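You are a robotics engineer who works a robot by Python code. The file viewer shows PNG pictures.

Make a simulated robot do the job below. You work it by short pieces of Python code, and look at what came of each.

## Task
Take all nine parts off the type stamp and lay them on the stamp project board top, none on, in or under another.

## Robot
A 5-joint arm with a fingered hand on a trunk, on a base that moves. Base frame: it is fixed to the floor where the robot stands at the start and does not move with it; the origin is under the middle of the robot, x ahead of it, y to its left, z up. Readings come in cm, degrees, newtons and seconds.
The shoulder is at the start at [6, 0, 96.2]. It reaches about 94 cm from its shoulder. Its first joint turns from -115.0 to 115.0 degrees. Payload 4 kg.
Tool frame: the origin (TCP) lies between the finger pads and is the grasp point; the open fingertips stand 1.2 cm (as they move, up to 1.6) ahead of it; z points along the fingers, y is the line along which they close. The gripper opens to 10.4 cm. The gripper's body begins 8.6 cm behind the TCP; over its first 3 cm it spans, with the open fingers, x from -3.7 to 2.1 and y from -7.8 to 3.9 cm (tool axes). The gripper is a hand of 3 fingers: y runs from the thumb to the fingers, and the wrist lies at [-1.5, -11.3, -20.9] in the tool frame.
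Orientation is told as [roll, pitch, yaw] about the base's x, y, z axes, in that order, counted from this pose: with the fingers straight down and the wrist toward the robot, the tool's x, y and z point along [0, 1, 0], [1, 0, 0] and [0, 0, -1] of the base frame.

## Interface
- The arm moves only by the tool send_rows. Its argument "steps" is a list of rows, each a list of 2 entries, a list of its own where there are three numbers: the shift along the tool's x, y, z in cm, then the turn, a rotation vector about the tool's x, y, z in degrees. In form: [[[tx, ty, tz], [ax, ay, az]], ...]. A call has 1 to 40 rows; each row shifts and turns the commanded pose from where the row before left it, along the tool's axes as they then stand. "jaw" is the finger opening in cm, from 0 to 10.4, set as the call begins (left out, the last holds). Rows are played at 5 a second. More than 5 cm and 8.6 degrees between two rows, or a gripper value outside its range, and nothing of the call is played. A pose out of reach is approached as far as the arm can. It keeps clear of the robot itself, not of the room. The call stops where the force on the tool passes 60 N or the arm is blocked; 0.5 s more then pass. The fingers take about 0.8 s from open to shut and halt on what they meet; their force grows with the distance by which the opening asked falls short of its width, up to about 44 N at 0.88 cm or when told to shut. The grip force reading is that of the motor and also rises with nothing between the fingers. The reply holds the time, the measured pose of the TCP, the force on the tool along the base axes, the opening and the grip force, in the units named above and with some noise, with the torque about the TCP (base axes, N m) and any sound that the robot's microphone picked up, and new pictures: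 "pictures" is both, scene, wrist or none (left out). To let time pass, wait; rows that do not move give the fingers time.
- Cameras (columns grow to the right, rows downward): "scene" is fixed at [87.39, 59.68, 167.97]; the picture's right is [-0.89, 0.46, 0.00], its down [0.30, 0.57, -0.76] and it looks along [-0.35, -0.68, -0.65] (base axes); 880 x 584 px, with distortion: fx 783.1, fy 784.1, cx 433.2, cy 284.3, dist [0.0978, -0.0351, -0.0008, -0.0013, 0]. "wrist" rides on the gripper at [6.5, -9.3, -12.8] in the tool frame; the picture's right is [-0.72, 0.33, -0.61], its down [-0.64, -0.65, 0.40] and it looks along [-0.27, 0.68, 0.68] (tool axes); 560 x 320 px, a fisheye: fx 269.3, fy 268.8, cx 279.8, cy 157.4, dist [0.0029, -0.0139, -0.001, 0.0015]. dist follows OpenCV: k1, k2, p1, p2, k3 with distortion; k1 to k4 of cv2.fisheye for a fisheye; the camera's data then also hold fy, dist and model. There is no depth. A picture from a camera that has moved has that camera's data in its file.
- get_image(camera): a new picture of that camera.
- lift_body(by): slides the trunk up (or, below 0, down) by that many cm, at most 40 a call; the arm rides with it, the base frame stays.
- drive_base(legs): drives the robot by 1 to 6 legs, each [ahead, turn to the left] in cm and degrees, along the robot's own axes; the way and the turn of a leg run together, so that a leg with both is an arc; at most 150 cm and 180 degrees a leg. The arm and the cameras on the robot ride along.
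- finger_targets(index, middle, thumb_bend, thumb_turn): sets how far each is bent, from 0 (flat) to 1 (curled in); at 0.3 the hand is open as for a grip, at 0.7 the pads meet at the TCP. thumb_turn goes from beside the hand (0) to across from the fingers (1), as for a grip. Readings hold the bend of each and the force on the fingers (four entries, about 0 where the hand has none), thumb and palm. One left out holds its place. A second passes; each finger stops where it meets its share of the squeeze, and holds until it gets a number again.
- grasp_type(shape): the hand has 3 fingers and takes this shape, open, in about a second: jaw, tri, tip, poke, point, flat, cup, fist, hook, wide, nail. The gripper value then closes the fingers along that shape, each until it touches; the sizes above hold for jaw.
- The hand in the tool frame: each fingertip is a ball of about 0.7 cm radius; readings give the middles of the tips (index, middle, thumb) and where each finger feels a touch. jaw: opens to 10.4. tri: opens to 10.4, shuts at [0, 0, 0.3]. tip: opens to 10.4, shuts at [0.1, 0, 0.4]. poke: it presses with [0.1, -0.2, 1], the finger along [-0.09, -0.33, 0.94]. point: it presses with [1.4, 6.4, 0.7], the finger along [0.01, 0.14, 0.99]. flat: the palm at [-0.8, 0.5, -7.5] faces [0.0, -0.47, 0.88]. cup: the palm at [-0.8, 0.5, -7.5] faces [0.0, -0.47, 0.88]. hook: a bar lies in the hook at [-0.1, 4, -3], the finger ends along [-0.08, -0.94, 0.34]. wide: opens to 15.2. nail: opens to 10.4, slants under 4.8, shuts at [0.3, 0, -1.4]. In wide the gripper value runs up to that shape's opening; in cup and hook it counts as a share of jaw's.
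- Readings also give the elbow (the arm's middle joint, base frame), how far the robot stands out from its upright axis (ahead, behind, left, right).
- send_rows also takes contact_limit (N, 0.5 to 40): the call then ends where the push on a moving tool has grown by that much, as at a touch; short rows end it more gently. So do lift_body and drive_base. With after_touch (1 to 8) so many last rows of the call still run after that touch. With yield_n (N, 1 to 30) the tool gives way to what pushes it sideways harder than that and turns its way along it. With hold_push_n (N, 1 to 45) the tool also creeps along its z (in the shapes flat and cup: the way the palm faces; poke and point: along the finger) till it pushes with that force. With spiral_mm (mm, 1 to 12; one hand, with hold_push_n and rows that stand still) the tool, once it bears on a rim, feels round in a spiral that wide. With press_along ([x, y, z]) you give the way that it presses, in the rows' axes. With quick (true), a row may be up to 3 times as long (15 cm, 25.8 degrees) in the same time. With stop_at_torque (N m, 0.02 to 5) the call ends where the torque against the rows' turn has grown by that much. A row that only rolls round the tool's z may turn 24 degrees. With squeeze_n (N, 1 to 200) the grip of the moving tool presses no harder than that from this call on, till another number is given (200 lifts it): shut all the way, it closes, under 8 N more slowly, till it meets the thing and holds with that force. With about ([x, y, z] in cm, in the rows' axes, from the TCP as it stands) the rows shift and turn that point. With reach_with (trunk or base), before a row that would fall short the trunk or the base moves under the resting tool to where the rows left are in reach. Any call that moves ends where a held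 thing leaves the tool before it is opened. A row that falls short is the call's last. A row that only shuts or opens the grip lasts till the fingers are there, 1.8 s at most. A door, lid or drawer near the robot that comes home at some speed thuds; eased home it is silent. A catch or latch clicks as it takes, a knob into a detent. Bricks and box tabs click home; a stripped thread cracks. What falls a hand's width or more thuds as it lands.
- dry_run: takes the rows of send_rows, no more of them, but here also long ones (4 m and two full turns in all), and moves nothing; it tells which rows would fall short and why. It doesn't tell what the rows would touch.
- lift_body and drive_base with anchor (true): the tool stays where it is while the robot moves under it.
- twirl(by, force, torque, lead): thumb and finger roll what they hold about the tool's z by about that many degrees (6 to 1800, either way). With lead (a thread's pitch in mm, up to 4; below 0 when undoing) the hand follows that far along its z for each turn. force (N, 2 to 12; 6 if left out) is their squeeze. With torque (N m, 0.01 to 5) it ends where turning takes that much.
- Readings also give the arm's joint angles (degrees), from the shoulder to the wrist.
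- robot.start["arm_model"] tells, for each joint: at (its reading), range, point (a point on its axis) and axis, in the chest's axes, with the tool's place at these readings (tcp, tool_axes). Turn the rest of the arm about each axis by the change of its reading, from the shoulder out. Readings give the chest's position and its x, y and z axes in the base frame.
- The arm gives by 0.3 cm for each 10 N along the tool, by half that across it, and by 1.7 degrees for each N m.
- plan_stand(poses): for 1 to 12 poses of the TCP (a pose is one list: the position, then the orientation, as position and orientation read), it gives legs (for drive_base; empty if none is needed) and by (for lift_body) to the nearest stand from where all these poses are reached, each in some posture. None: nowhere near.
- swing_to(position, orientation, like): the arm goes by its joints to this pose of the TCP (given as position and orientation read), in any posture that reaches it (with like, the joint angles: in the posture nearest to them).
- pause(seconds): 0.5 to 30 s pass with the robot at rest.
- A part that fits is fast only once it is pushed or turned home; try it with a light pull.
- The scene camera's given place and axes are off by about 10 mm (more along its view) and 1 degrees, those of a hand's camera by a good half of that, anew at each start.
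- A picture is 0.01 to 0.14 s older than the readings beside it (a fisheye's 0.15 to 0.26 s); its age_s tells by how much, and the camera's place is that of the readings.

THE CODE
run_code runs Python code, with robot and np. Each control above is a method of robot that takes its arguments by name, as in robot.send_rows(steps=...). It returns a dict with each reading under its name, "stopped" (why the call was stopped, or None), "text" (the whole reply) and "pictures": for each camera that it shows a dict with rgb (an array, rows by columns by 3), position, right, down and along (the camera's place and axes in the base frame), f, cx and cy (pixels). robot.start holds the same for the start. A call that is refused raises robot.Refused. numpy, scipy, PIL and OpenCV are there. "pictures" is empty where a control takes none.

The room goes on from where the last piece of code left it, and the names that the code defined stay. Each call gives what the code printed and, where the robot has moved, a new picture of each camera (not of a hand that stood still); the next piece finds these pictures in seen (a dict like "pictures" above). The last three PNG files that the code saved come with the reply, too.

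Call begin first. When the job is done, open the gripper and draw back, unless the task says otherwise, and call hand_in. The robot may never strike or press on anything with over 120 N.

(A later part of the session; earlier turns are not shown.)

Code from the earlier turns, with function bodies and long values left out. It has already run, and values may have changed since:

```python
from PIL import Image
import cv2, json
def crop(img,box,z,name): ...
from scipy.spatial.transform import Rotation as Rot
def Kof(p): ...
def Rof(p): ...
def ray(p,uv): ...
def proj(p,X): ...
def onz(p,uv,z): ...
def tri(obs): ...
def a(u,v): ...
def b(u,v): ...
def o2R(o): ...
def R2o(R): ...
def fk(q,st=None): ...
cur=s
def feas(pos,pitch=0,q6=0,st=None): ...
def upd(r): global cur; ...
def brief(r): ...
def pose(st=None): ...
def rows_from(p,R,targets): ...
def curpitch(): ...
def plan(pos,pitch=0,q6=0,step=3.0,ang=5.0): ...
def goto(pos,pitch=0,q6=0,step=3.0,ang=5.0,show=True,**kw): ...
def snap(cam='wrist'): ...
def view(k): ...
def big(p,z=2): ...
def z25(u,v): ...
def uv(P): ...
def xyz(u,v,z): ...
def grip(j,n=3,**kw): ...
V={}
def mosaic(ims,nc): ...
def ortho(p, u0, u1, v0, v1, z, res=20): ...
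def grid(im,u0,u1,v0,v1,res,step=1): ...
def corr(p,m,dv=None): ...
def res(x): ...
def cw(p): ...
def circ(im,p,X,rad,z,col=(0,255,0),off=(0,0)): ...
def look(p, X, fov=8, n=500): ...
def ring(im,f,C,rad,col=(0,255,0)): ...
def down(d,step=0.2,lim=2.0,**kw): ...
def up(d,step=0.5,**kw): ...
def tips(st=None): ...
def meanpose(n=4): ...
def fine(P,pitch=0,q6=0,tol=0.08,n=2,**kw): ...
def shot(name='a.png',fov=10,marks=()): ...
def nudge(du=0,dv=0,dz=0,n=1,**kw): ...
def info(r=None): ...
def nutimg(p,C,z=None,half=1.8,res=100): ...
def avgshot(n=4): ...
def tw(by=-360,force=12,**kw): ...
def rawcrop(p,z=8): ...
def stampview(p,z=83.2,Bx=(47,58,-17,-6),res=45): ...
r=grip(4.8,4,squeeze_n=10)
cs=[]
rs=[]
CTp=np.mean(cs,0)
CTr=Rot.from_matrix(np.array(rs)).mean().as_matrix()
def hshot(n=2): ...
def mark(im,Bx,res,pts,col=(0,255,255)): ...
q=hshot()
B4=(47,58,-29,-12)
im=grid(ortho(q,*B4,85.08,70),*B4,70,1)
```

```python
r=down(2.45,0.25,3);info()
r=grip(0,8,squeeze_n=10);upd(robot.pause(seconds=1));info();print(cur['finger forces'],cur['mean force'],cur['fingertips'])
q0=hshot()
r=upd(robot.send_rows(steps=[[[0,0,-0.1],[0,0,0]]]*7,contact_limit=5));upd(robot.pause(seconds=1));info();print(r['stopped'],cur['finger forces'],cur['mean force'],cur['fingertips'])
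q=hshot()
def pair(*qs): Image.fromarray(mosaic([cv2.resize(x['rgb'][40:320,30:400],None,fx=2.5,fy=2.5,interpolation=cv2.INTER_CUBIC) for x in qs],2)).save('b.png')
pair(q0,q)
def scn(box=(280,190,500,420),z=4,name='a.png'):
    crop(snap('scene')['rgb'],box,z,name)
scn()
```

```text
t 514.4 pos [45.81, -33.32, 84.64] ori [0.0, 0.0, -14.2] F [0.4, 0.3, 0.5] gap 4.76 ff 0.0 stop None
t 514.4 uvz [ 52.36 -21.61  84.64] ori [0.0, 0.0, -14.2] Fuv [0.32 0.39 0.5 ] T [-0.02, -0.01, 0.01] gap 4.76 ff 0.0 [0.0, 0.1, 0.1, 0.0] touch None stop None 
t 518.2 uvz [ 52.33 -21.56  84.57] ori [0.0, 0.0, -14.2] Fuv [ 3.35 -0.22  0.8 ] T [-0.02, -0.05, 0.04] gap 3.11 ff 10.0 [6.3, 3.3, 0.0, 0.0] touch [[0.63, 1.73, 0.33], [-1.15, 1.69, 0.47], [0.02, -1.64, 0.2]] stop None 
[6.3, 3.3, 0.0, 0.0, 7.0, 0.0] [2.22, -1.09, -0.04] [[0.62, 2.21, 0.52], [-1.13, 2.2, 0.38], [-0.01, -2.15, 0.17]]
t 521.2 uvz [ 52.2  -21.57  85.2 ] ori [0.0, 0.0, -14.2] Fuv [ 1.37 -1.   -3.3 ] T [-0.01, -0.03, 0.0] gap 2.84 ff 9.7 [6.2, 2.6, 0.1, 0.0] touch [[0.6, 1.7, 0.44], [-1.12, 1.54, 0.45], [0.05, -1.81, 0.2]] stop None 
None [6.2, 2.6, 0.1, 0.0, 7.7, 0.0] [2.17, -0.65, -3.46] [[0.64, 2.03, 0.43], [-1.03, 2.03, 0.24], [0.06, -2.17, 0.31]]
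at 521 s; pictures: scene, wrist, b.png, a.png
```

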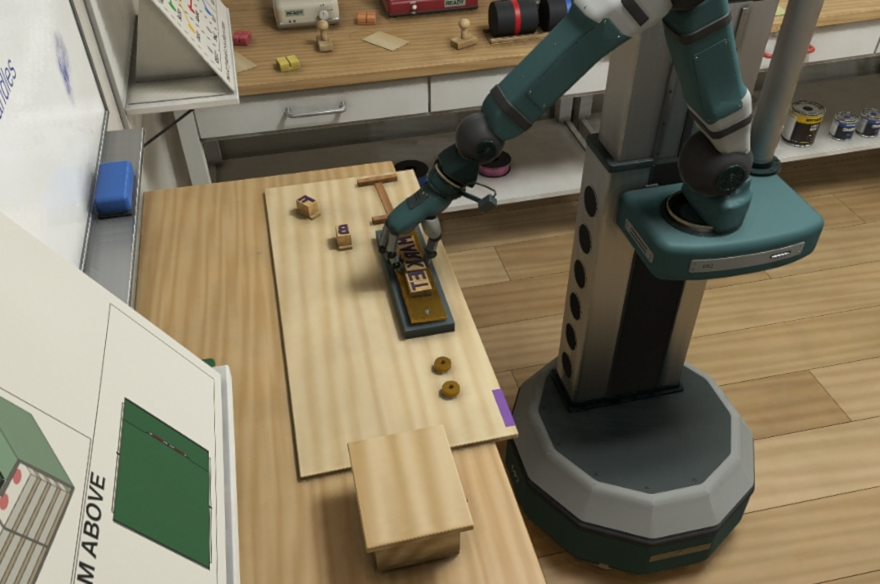

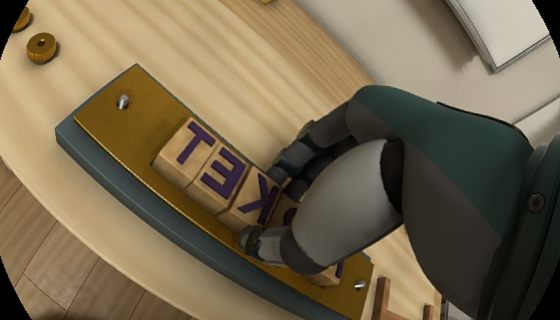

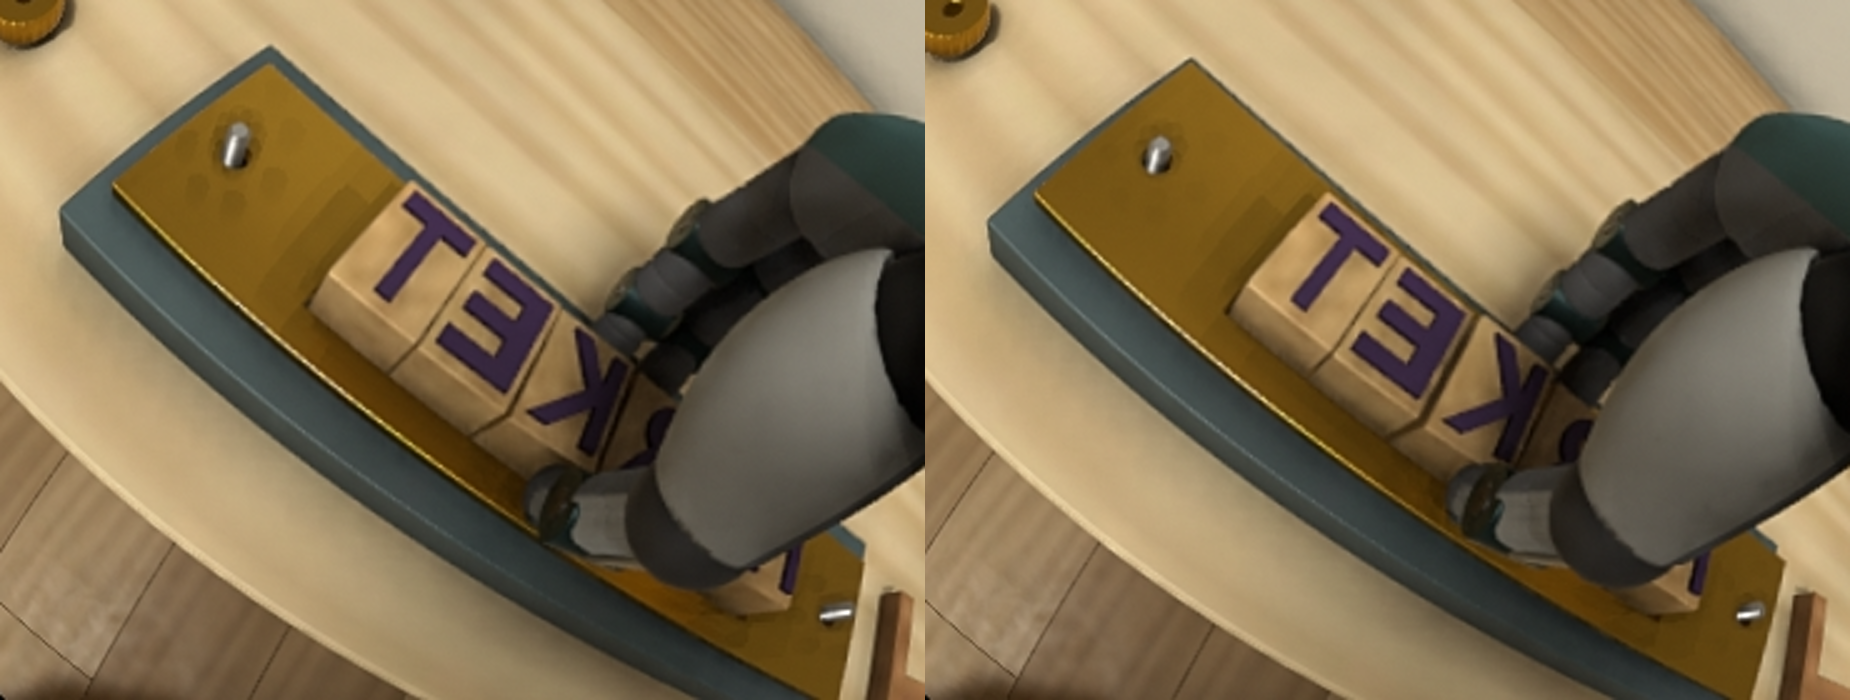

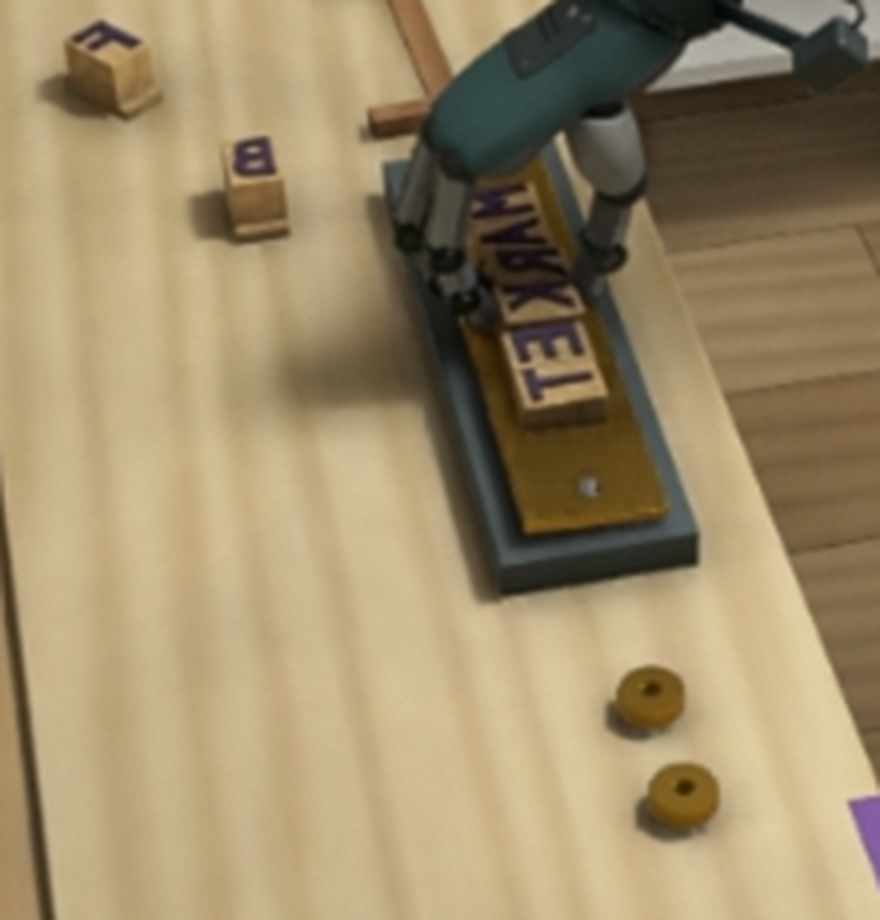

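```python
def mf(t=1.0):
    upd(robot.pause(seconds=t));F=uv(cur['mean force']);print('z',cur['position'][2],'F',F,'T',cur['ft_torque'],'gap',cur['finger_gap'],cur['finger_force'],cur['finger forces'],cur.get('touch'));return F
r=grip(0,4,squeeze_n=15);F=mf()
nudge(0.07,0,0);F=mf()
r=upd(robot.send_rows(steps=[[[0,0,-0.1],[0,0,0]]]*5,contact_limit=4));print(r['stopped']);F=mf()
q2=hshot();pair(q,q2);scn()
```

```text
z 85.22 F [ 2.68  1.17 -2.87] T [-0.01, -0.05, -0.08] gap 2.65 14.7 [9.8, 5.0, 0.1, 0.1, 13.4, 0.0] [[0.6, 1.72, 0.41], [-1.06, 1.49, 0.51], [-0.07, -1.73, 0.15]]
t 523.5 uvz [ 52.24 -21.63  85.21] ori [-0.1, 0.1, -14.4] Fuv [ 1.11  1.81 -2.2 ] T [-0.03, 0.01, -0.02] gap 2.67 ff 14.9 [9.6, 4.8, 0.0, 0.0] touch [[0.57, 1.7, 0.45], [-0.96, 1.5, 0.47], [0.05, -1.81, 0.19]] stop None 
z 85.22 F [ 1.2   1.34 -2.76] T [-0.03, -0.02, -0.03] gap 2.67 15.0 [9.6, 4.6, 0.0, 0.0, 14.3, 0.0] [[0.52, 1.72, 0.47], [-0.96, 1.57, 0.49], [-0.05, -1.79, 0.24]]
None
z 85.69 F [ 1.9  -0.3  -4.92] T [-0.04, -0.04, -0.02] gap 2.62 14.5 [10.0, 4.2, 0.1, 0.1, 13.2, 0.1] [[0.59, 1.64, 0.46], [-0.97, 1.57, 0.49], [0.04, -1.85, 0.27]]
at 527 s; pictures: scene, wrist, b.png, a.png
```

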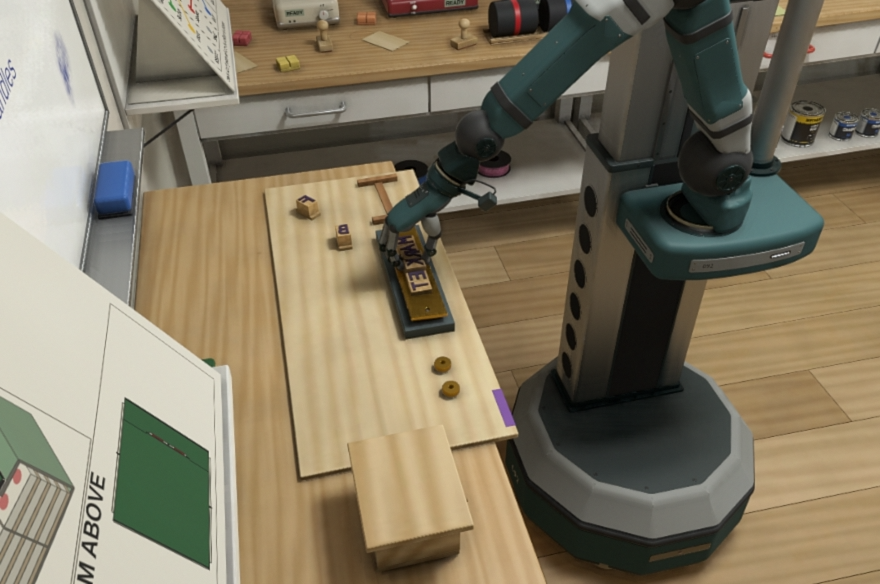

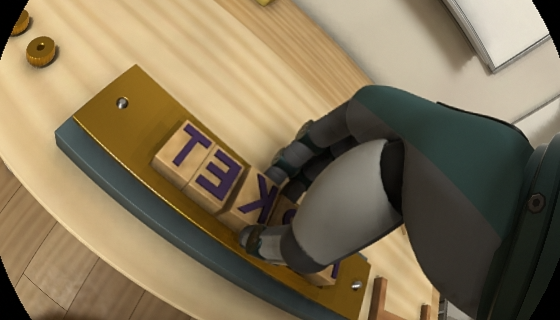

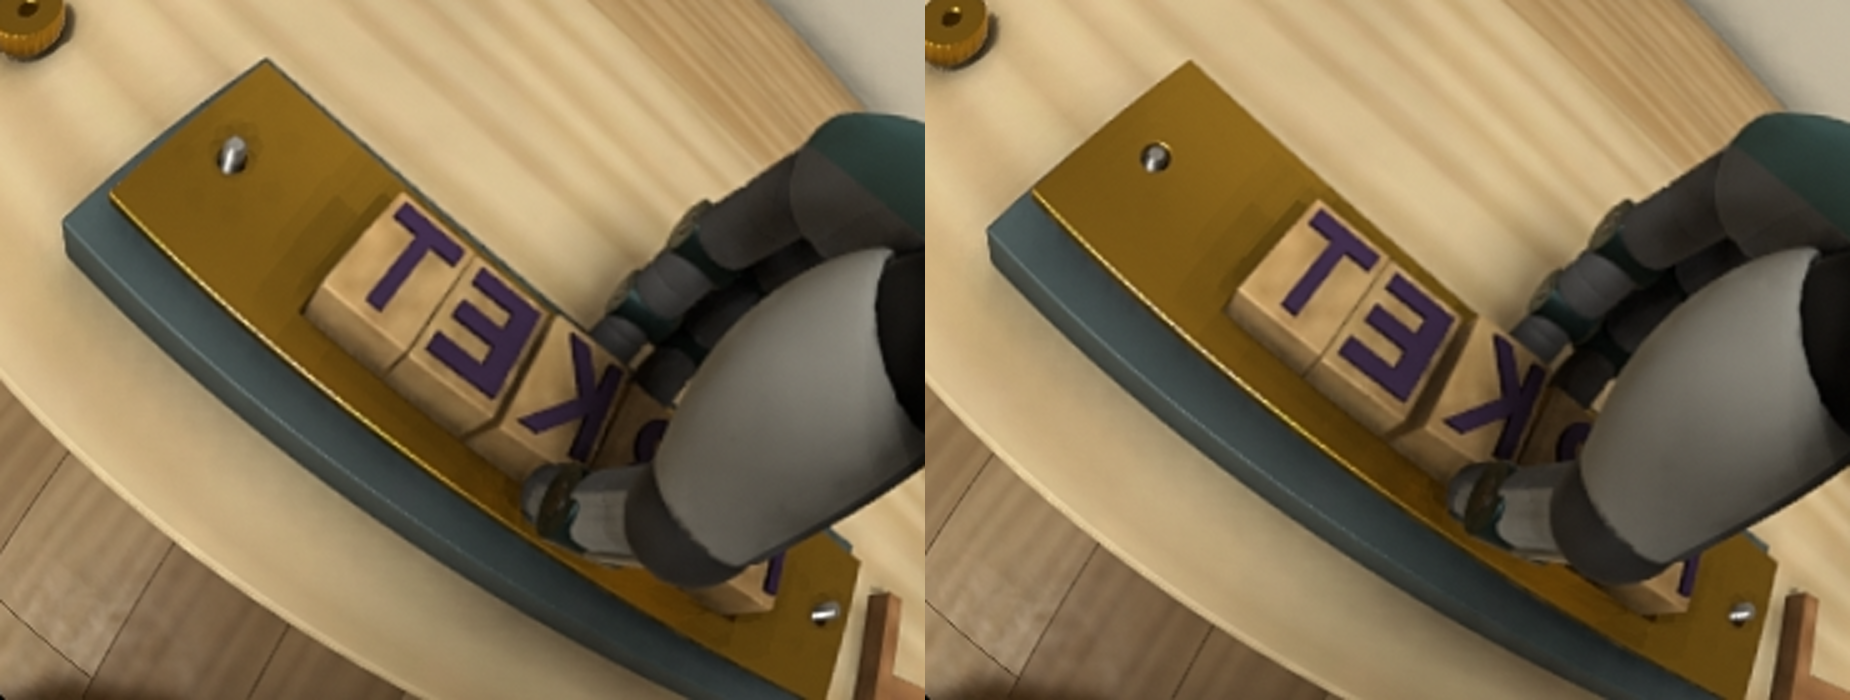

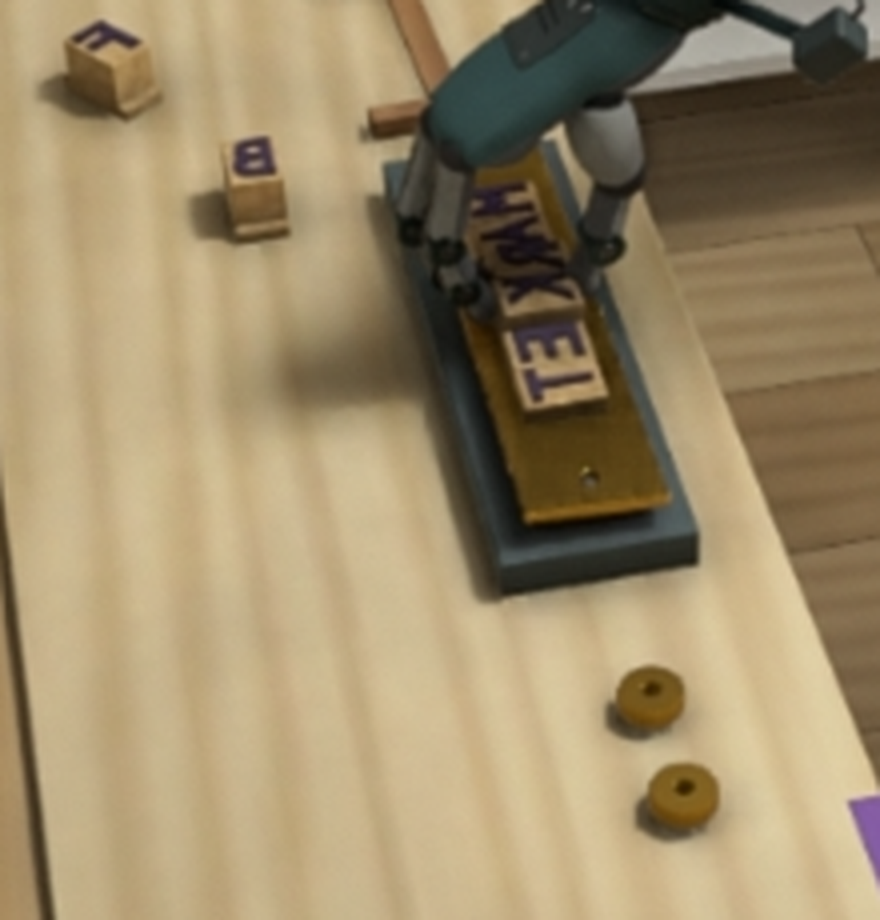

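```python
def qnudge(du,dv,dz,n=1,**kw):
    p,R=pose();d=xyz(du,dv,dz);Ra=feas(p)[0];Rb=feas(p+d)[0]
    rv=Rot.from_matrix(Ra.T@Rb).as_rotvec(degrees=True)/n
    return upd(robot.send_rows(steps=[[[float(x) for x in R.T@d/n],[float(x) for x in rv]]]*n,**kw))
for i in range(3):
    c=np.clip(F[:2]*0.05,-0.1,0.1);qnudge(c[0],c[1],0);
    r=qnudge(0,0,0.25,n=3,contact_limit=4);F=mf()
    if r['stopped'] or F[2]<-6.5: print(r['stopped']);break
q3=hshot();pair(q2,q3);scn()
```

```text
z 85.8 F [-0.14 -0.12 -4.1 ] T [-0.02, 0.02, 0.01] gap 2.62 14.8 [9.3, 4.5, 0.0, 0.0, 14.7, 0.0] [[0.6, 1.57, 0.4], [-1.01, 1.39, 0.38], [0.13, -1.79, 0.32]]
z 86.28 F [ 0.2  -0.38 -4.34] T [-0.02, -0.04, 0.02] gap 2.62 14.8 [9.4, 4.3, 0.0, 0.0, 14.5, 0.0] [[0.57, 1.6, 0.45], [-1.02, 1.32, 0.48], [0.11, -1.8, 0.22]]
z 86.36 F [-0.17 -0.23 -4.33] T [0.0, 0.0, 0.01] gap 2.62 14.9 [9.3, 4.2, 0.1, 0.0, 14.5, 0.0] [[0.56, 1.56, 0.36], [-0.94, 1.37, 0.39], [0.05, -1.8, 0.3]]
at 534 s; pictures: scene, wrist, b.png, a.png
```

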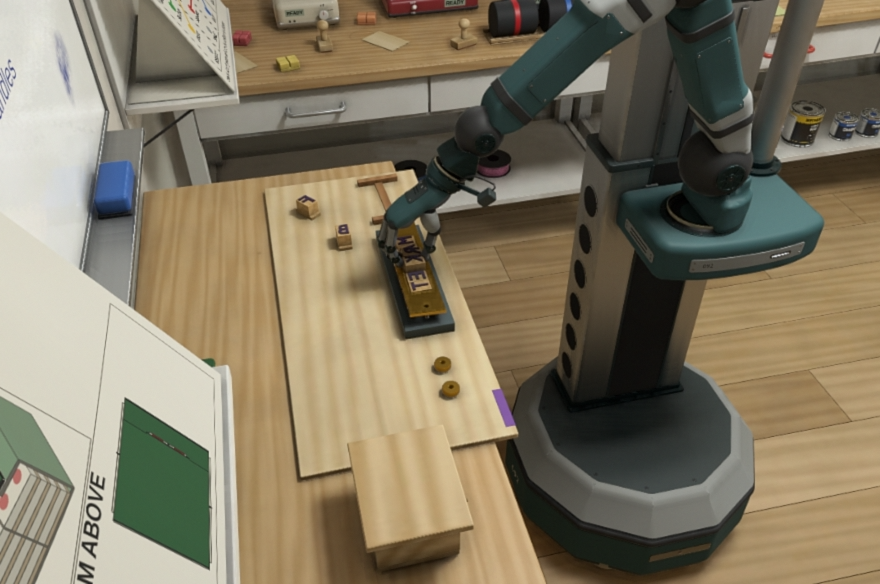

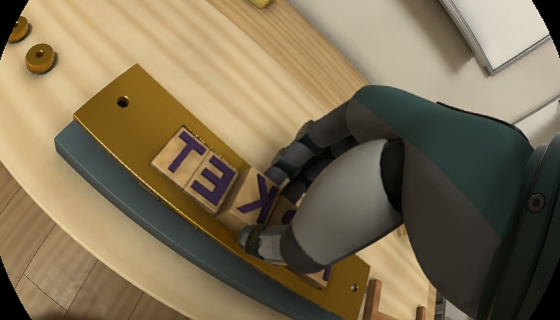

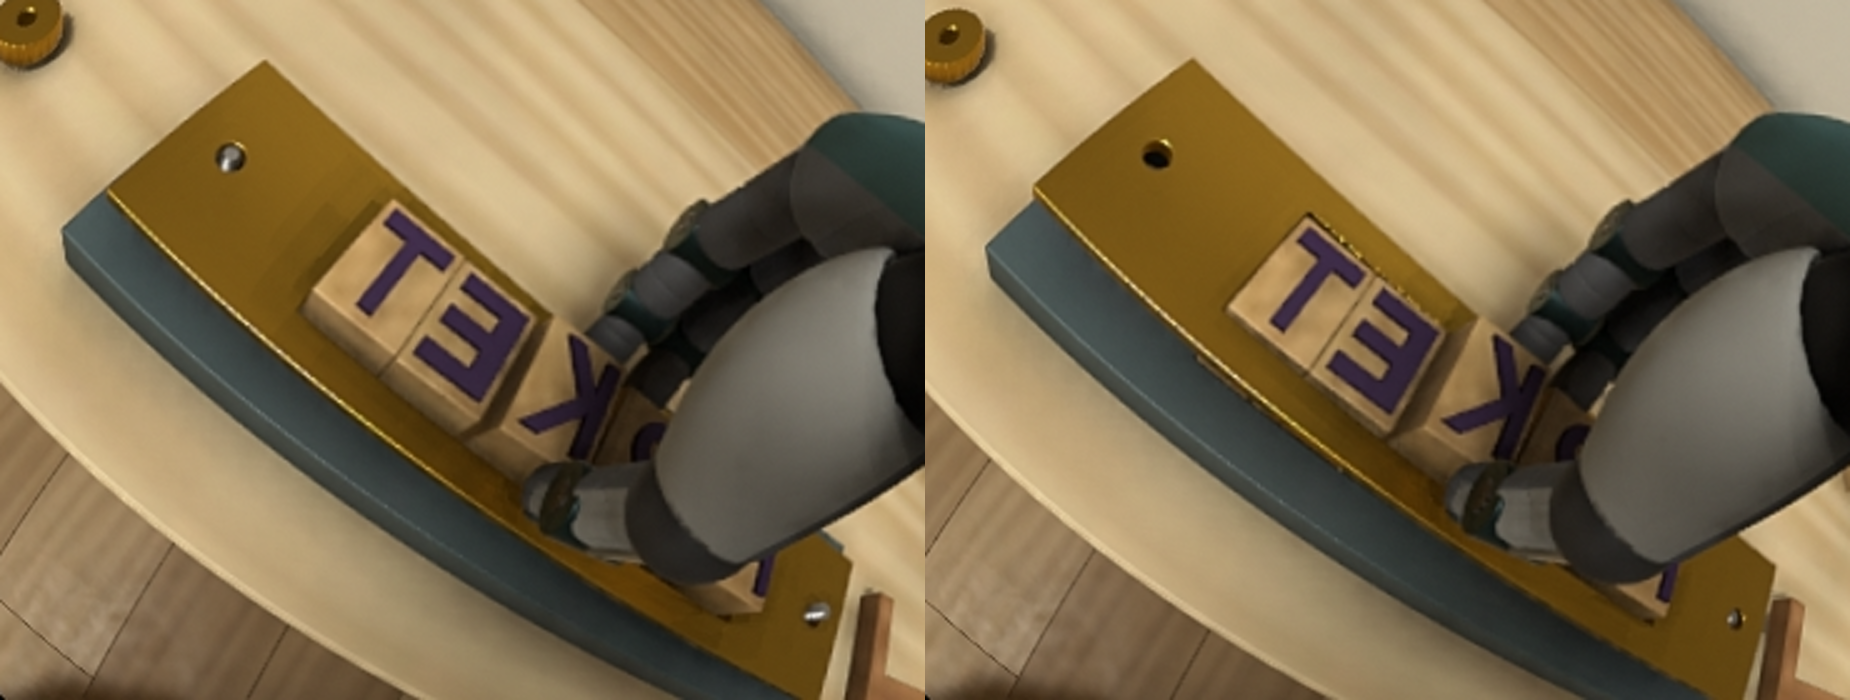

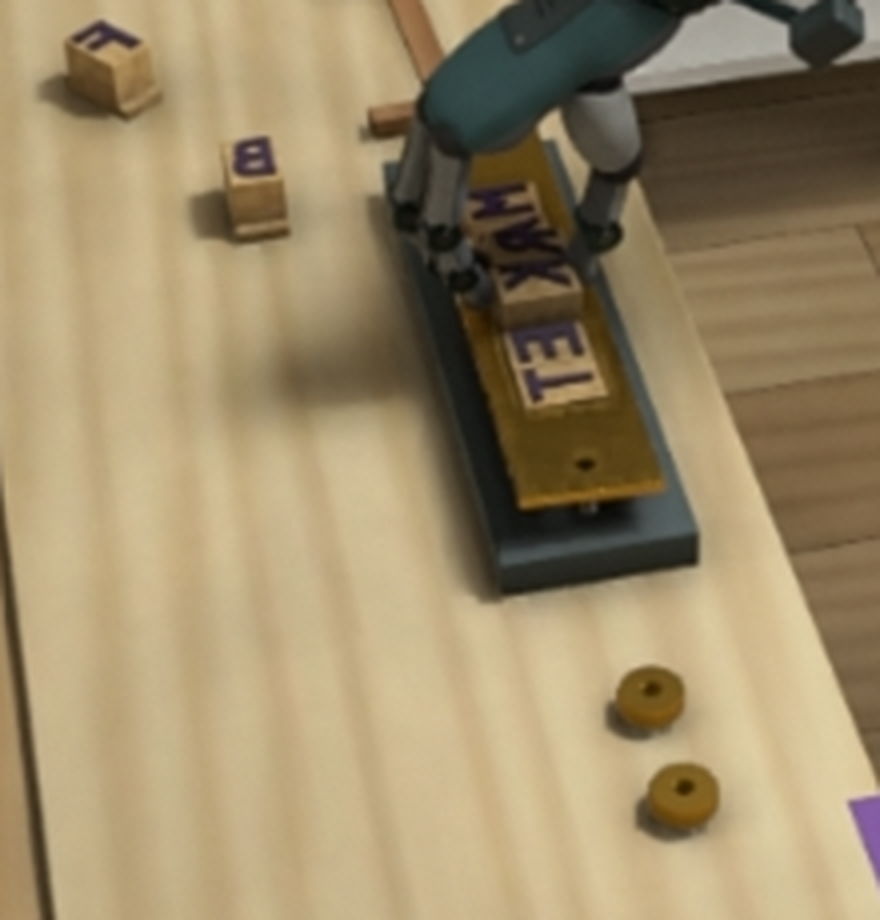

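```python
for i in range(3):
    r=qnudge(0,0,0.35,n=4,contact_limit=4);F=mf()
    if r['stopped'] or F[2]<-6.5: print(r['stopped']);break
q4=hshot();pair(q3,q4);scn()
```

```text
z 86.76 F [ 0.17 -0.38 -4.36] T [0.01, 0.01, 0.0] gap 2.62 14.3 [9.4, 4.1, 0.0, 0.1, 14.5, 0.1] [[0.63, 1.56, 0.42], [-1.04, 1.4, 0.33], [0.2, -1.75, 0.28]]
z 87.01 F [ 0.07 -0.1  -4.44] T [-0.03, -0.02, 0.02] gap 2.55 15.1 [9.1, 3.7, 0.0, 0.0, 14.0, 0.0] [[0.59, 1.64, 0.38], [-1.08, 1.41, 0.46], [-0.09, -1.86, 0.41]]
z 87.55 F [-0.02 -0.49 -4.31] T [0.01, 0.01, 0.02] gap 2.62 15.2 [10.2, 3.5, 0.1, 0.1, 14.4, 0.1] [[0.58, 1.56, 0.41], [-1.12, 1.4, 0.41], [0.13, -1.83, 0.33]]
at 541 s; pictures: scene, wrist, b.png, a.png
```

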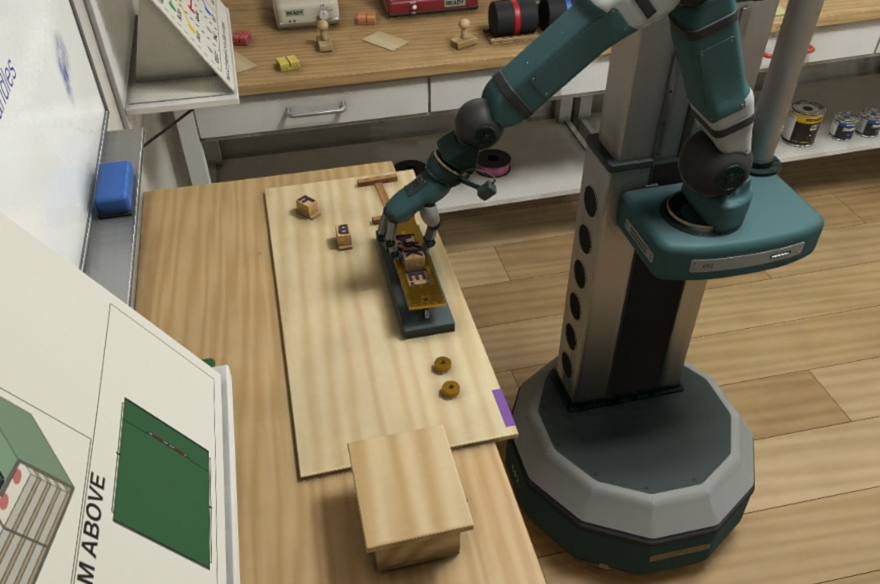

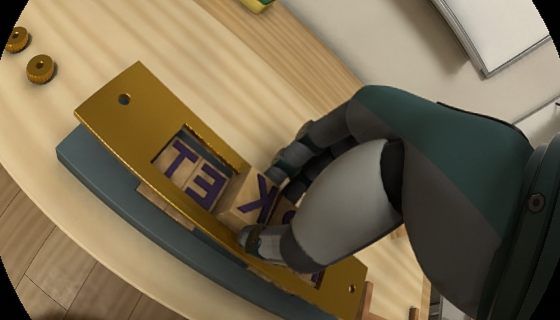

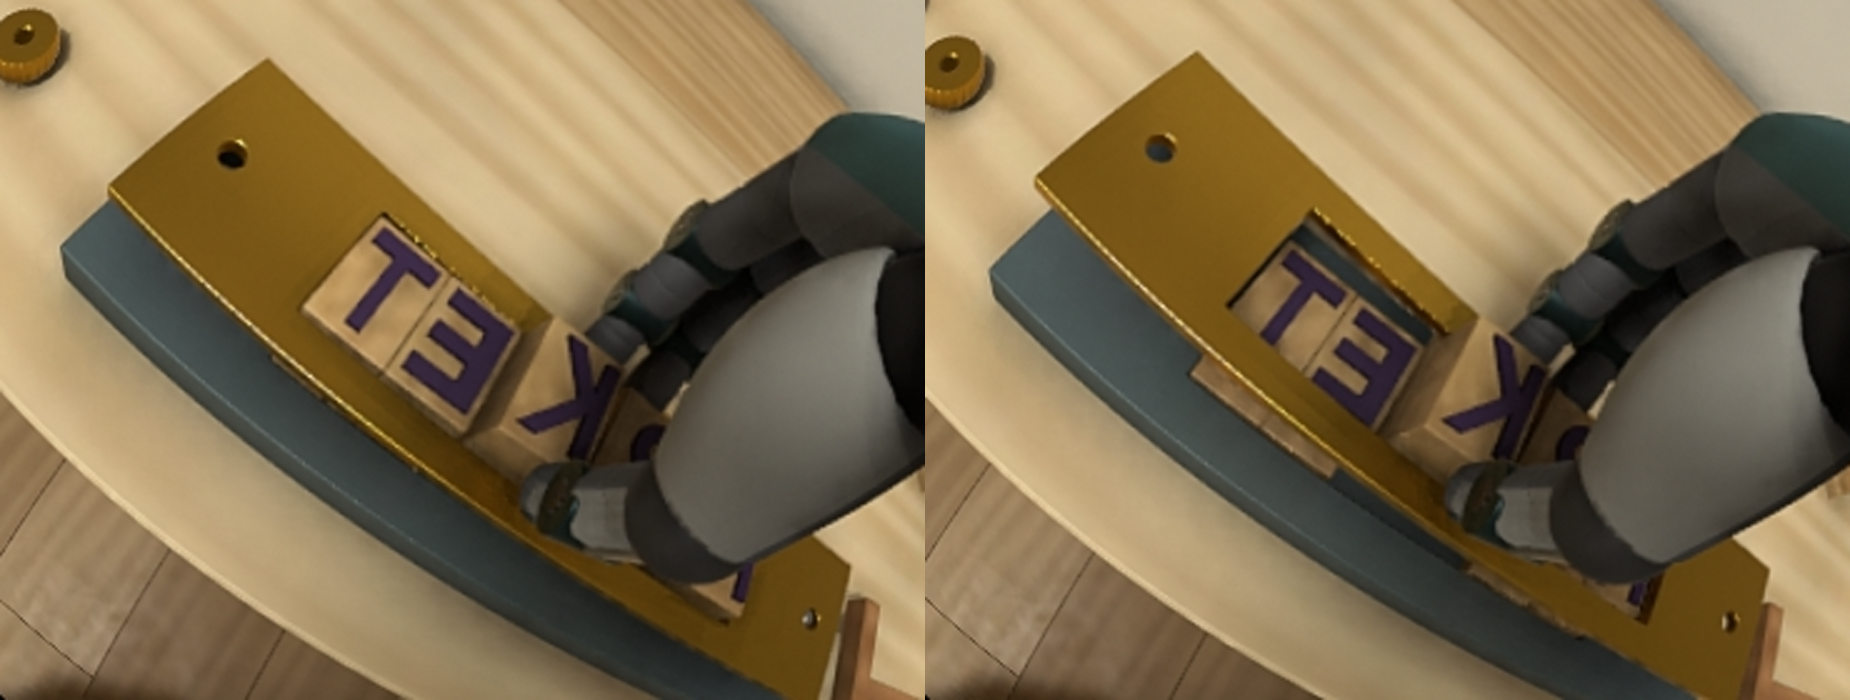

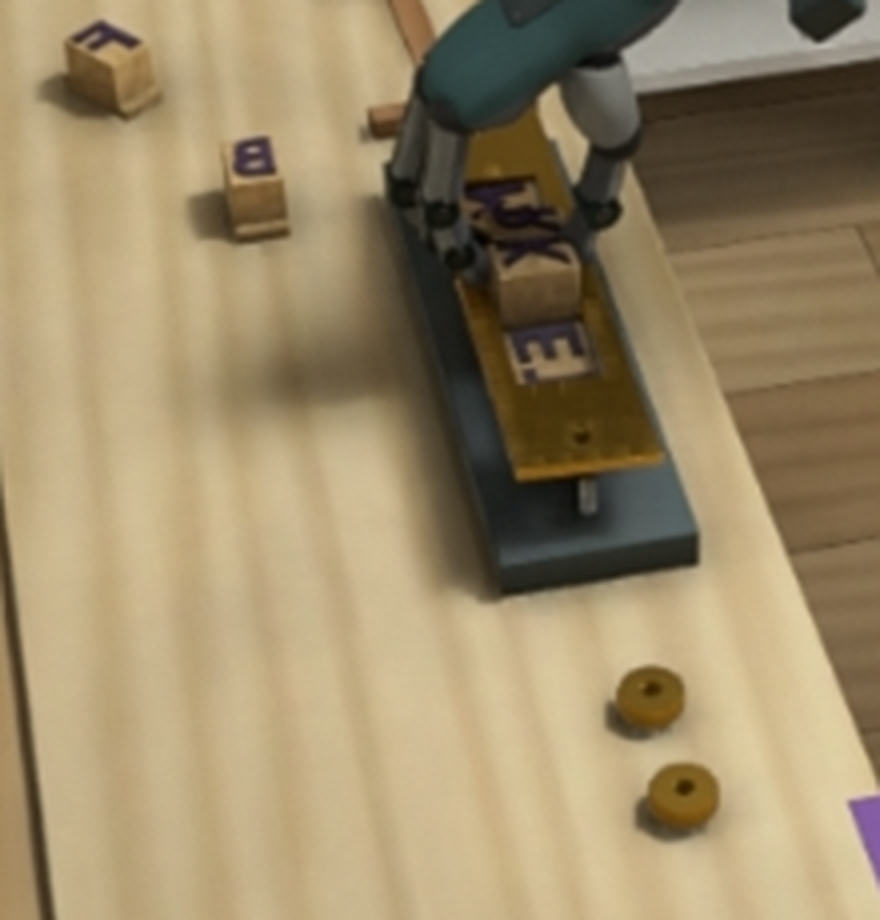

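```python
def smooth(pos,pitch=0,q6=0,vmax=1.0,**kw):
    p,R=pose();pos=np.array(pos,float);p0,r0=curpitch();n=min(40,max(3,int(np.ceil(np.linalg.norm(pos-p)/vmax*1.5))))
    T=[]
    for i in range(1,n+1):
        t=i/n;t=t*t*(3-2*t);P=p+(pos-p)*t;T.append((P,feas(P,p0+(pitch-p0)*t,r0+(q6-r0)*t)[0]))
    r=upd(robot.send_rows(steps=rows_from(p,R,T),**kw));info();return r
r=qnudge(0,0,1.5,n=5,contact_limit=4);info()
if not r['stopped']:
    r=smooth(xyz(68.3,-14,89.0),vmax=1.4)
    if not r['stopped']: r=smooth(xyz(68.3,-14,85.3),vmax=1.0)
q5=hshot(1);pair(q4,q5);scn((240,190,500,420))
```

```text
t 542.0 uvz [ 52.32 -21.61  89.12] ori [0.0, 0.1, -14.4] Fuv [ 1.26 -0.52 -4.4 ] T [0.0, -0.02, 0.02] gap 2.62 ff 15.7 [10.2, 3.4, 0.0, 0.0] touch [[0.54, 1.64, 0.47], [-1.03, 1.31, 0.47], [0.09, -1.82, 0.34]] stop None 
t 546.3 uvz [ 68.47 -14.08  88.98] ori [0.1, -0.2, -7.9] Fuv [-0.58 -0.14 -3.9 ] T [0.0, 0.0, 0.01] gap 2.48 ff 15.3 [9.7, 3.3, 0.1, 0.1] touch [[0.6, 1.57, 0.47], [-1.09, 1.42, 0.47], [0.02, -1.74, 0.29]] stop None 
t 548.5 uvz [ 68.21 -13.96  85.41] ori [0.2, -0.3, -8.0] Fuv [-0.   -0.41 -4.4 ] T [-0.02, 0.01, 0.02] gap 2.48 ff 14.5 [9.7, 3.3, 0.0, 0.0] touch [[0.68, 1.6, 0.38], [-1.11, 1.47, 0.5], [0.04, -1.8, 0.31]] stop None
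at 549 s; pictures: scene, wrist, b.png, a.png
```

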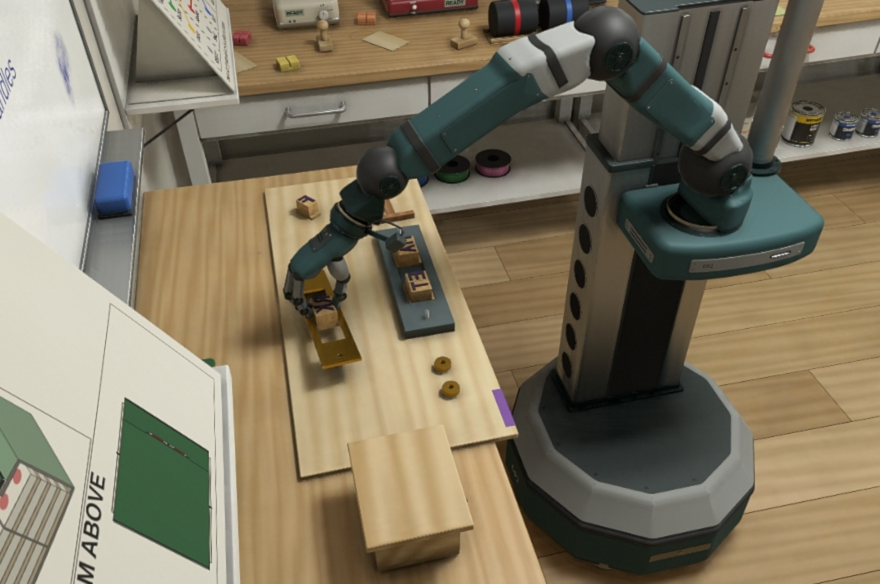

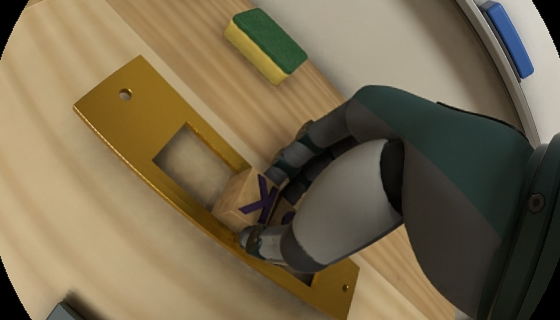

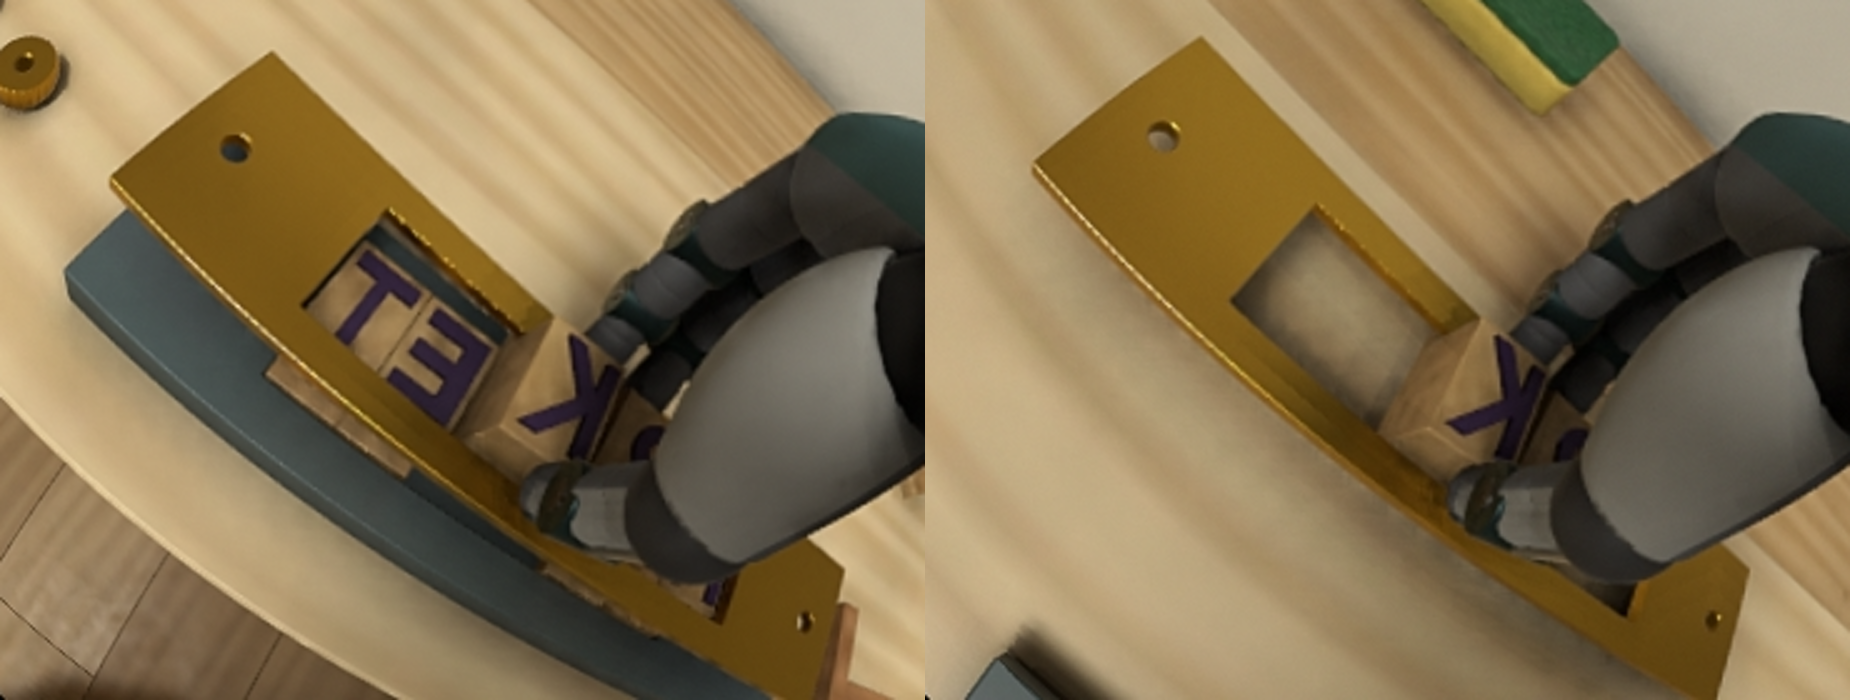

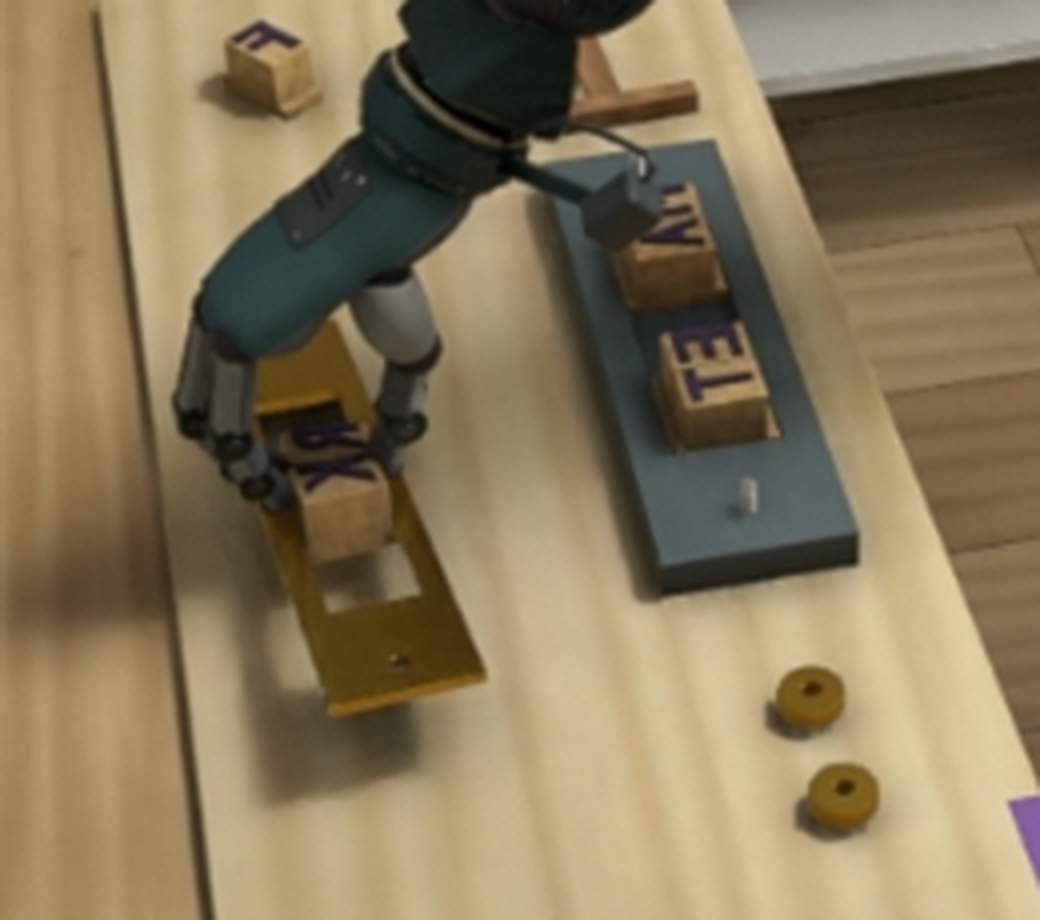

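```python
r=down(2.6,0.12,4.0);F=mf()
for i in range(4):
    if F[2]>0.3: break
    qnudge(0,0,-0.07);F=mf(0.7)
q6=hshot(1);pair(q5,q6);scn((240,190,500,420))
```

```text
t 552.0 pos [63.04, -29.82, 83.99] ori [0.2, 0.0, -8.1] F [-1.9, 0.2, -3.2] gap 2.6 ff 15.3 stop stopped in row 15: the force on the tool changed by as much as was asked; the commanded pose now lies on the row's line, as far along as the tool got
z 84.0 F [-0.72 -0.33 -3.18] T [-0.02, 0.05, -0.02] gap 2.58 14.9 [9.4, 4.0, 0.1, 0.0, 15.4, 0.0] [[0.61, 1.73, 0.44], [-1.06, 1.42, 0.36], [-0.01, -1.73, 0.36]]
z 84.02 F [-0.02  0.47 -2.44] T [-0.03, 0.02, -0.03] gap 2.58 14.7 [9.6, 4.2, 0.1, 0.0, 15.9, 0.0] [[0.66, 1.71, 0.35], [-1.11, 1.37, 0.5], [-0.05, -1.72, 0.27]]
z 83.95 F [ 0.81  1.17 -1.4 ] T [-0.02, 0.05, -0.03] gap 2.58 15.3 [10.0, 4.8, 0.0, 0.1, 16.2, 0.1] [[0.63, 1.69, 0.39], [-1.16, 1.47, 0.37], [0.09, -1.71, 0.25]]
z 83.95 F [ 0.71  1.1  -0.99] T [-0.02, 0.07, -0.02] gap 2.58 14.9 [10.0, 4.6, 0.0, 0.1, 16.2, 0.1] [[0.59, 1.66, 0.46], [-1.08, 1.47, 0.37], [0.02, -1.74, 0.15]]
z 83.8 F [ 0.72  0.41 -0.34] T [-0.02, 0.08, 0.02] gap 2.64 15.2 [9.9, 5.0, 0.0, 0.0, 16.2, 0.1] [[0.57, 1.75, 0.4], [-1.01, 1.5, 0.37], [-0.02, -1.71, 0.19]]
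at 558 s; pictures: scene, wrist, b.png, a.png
```

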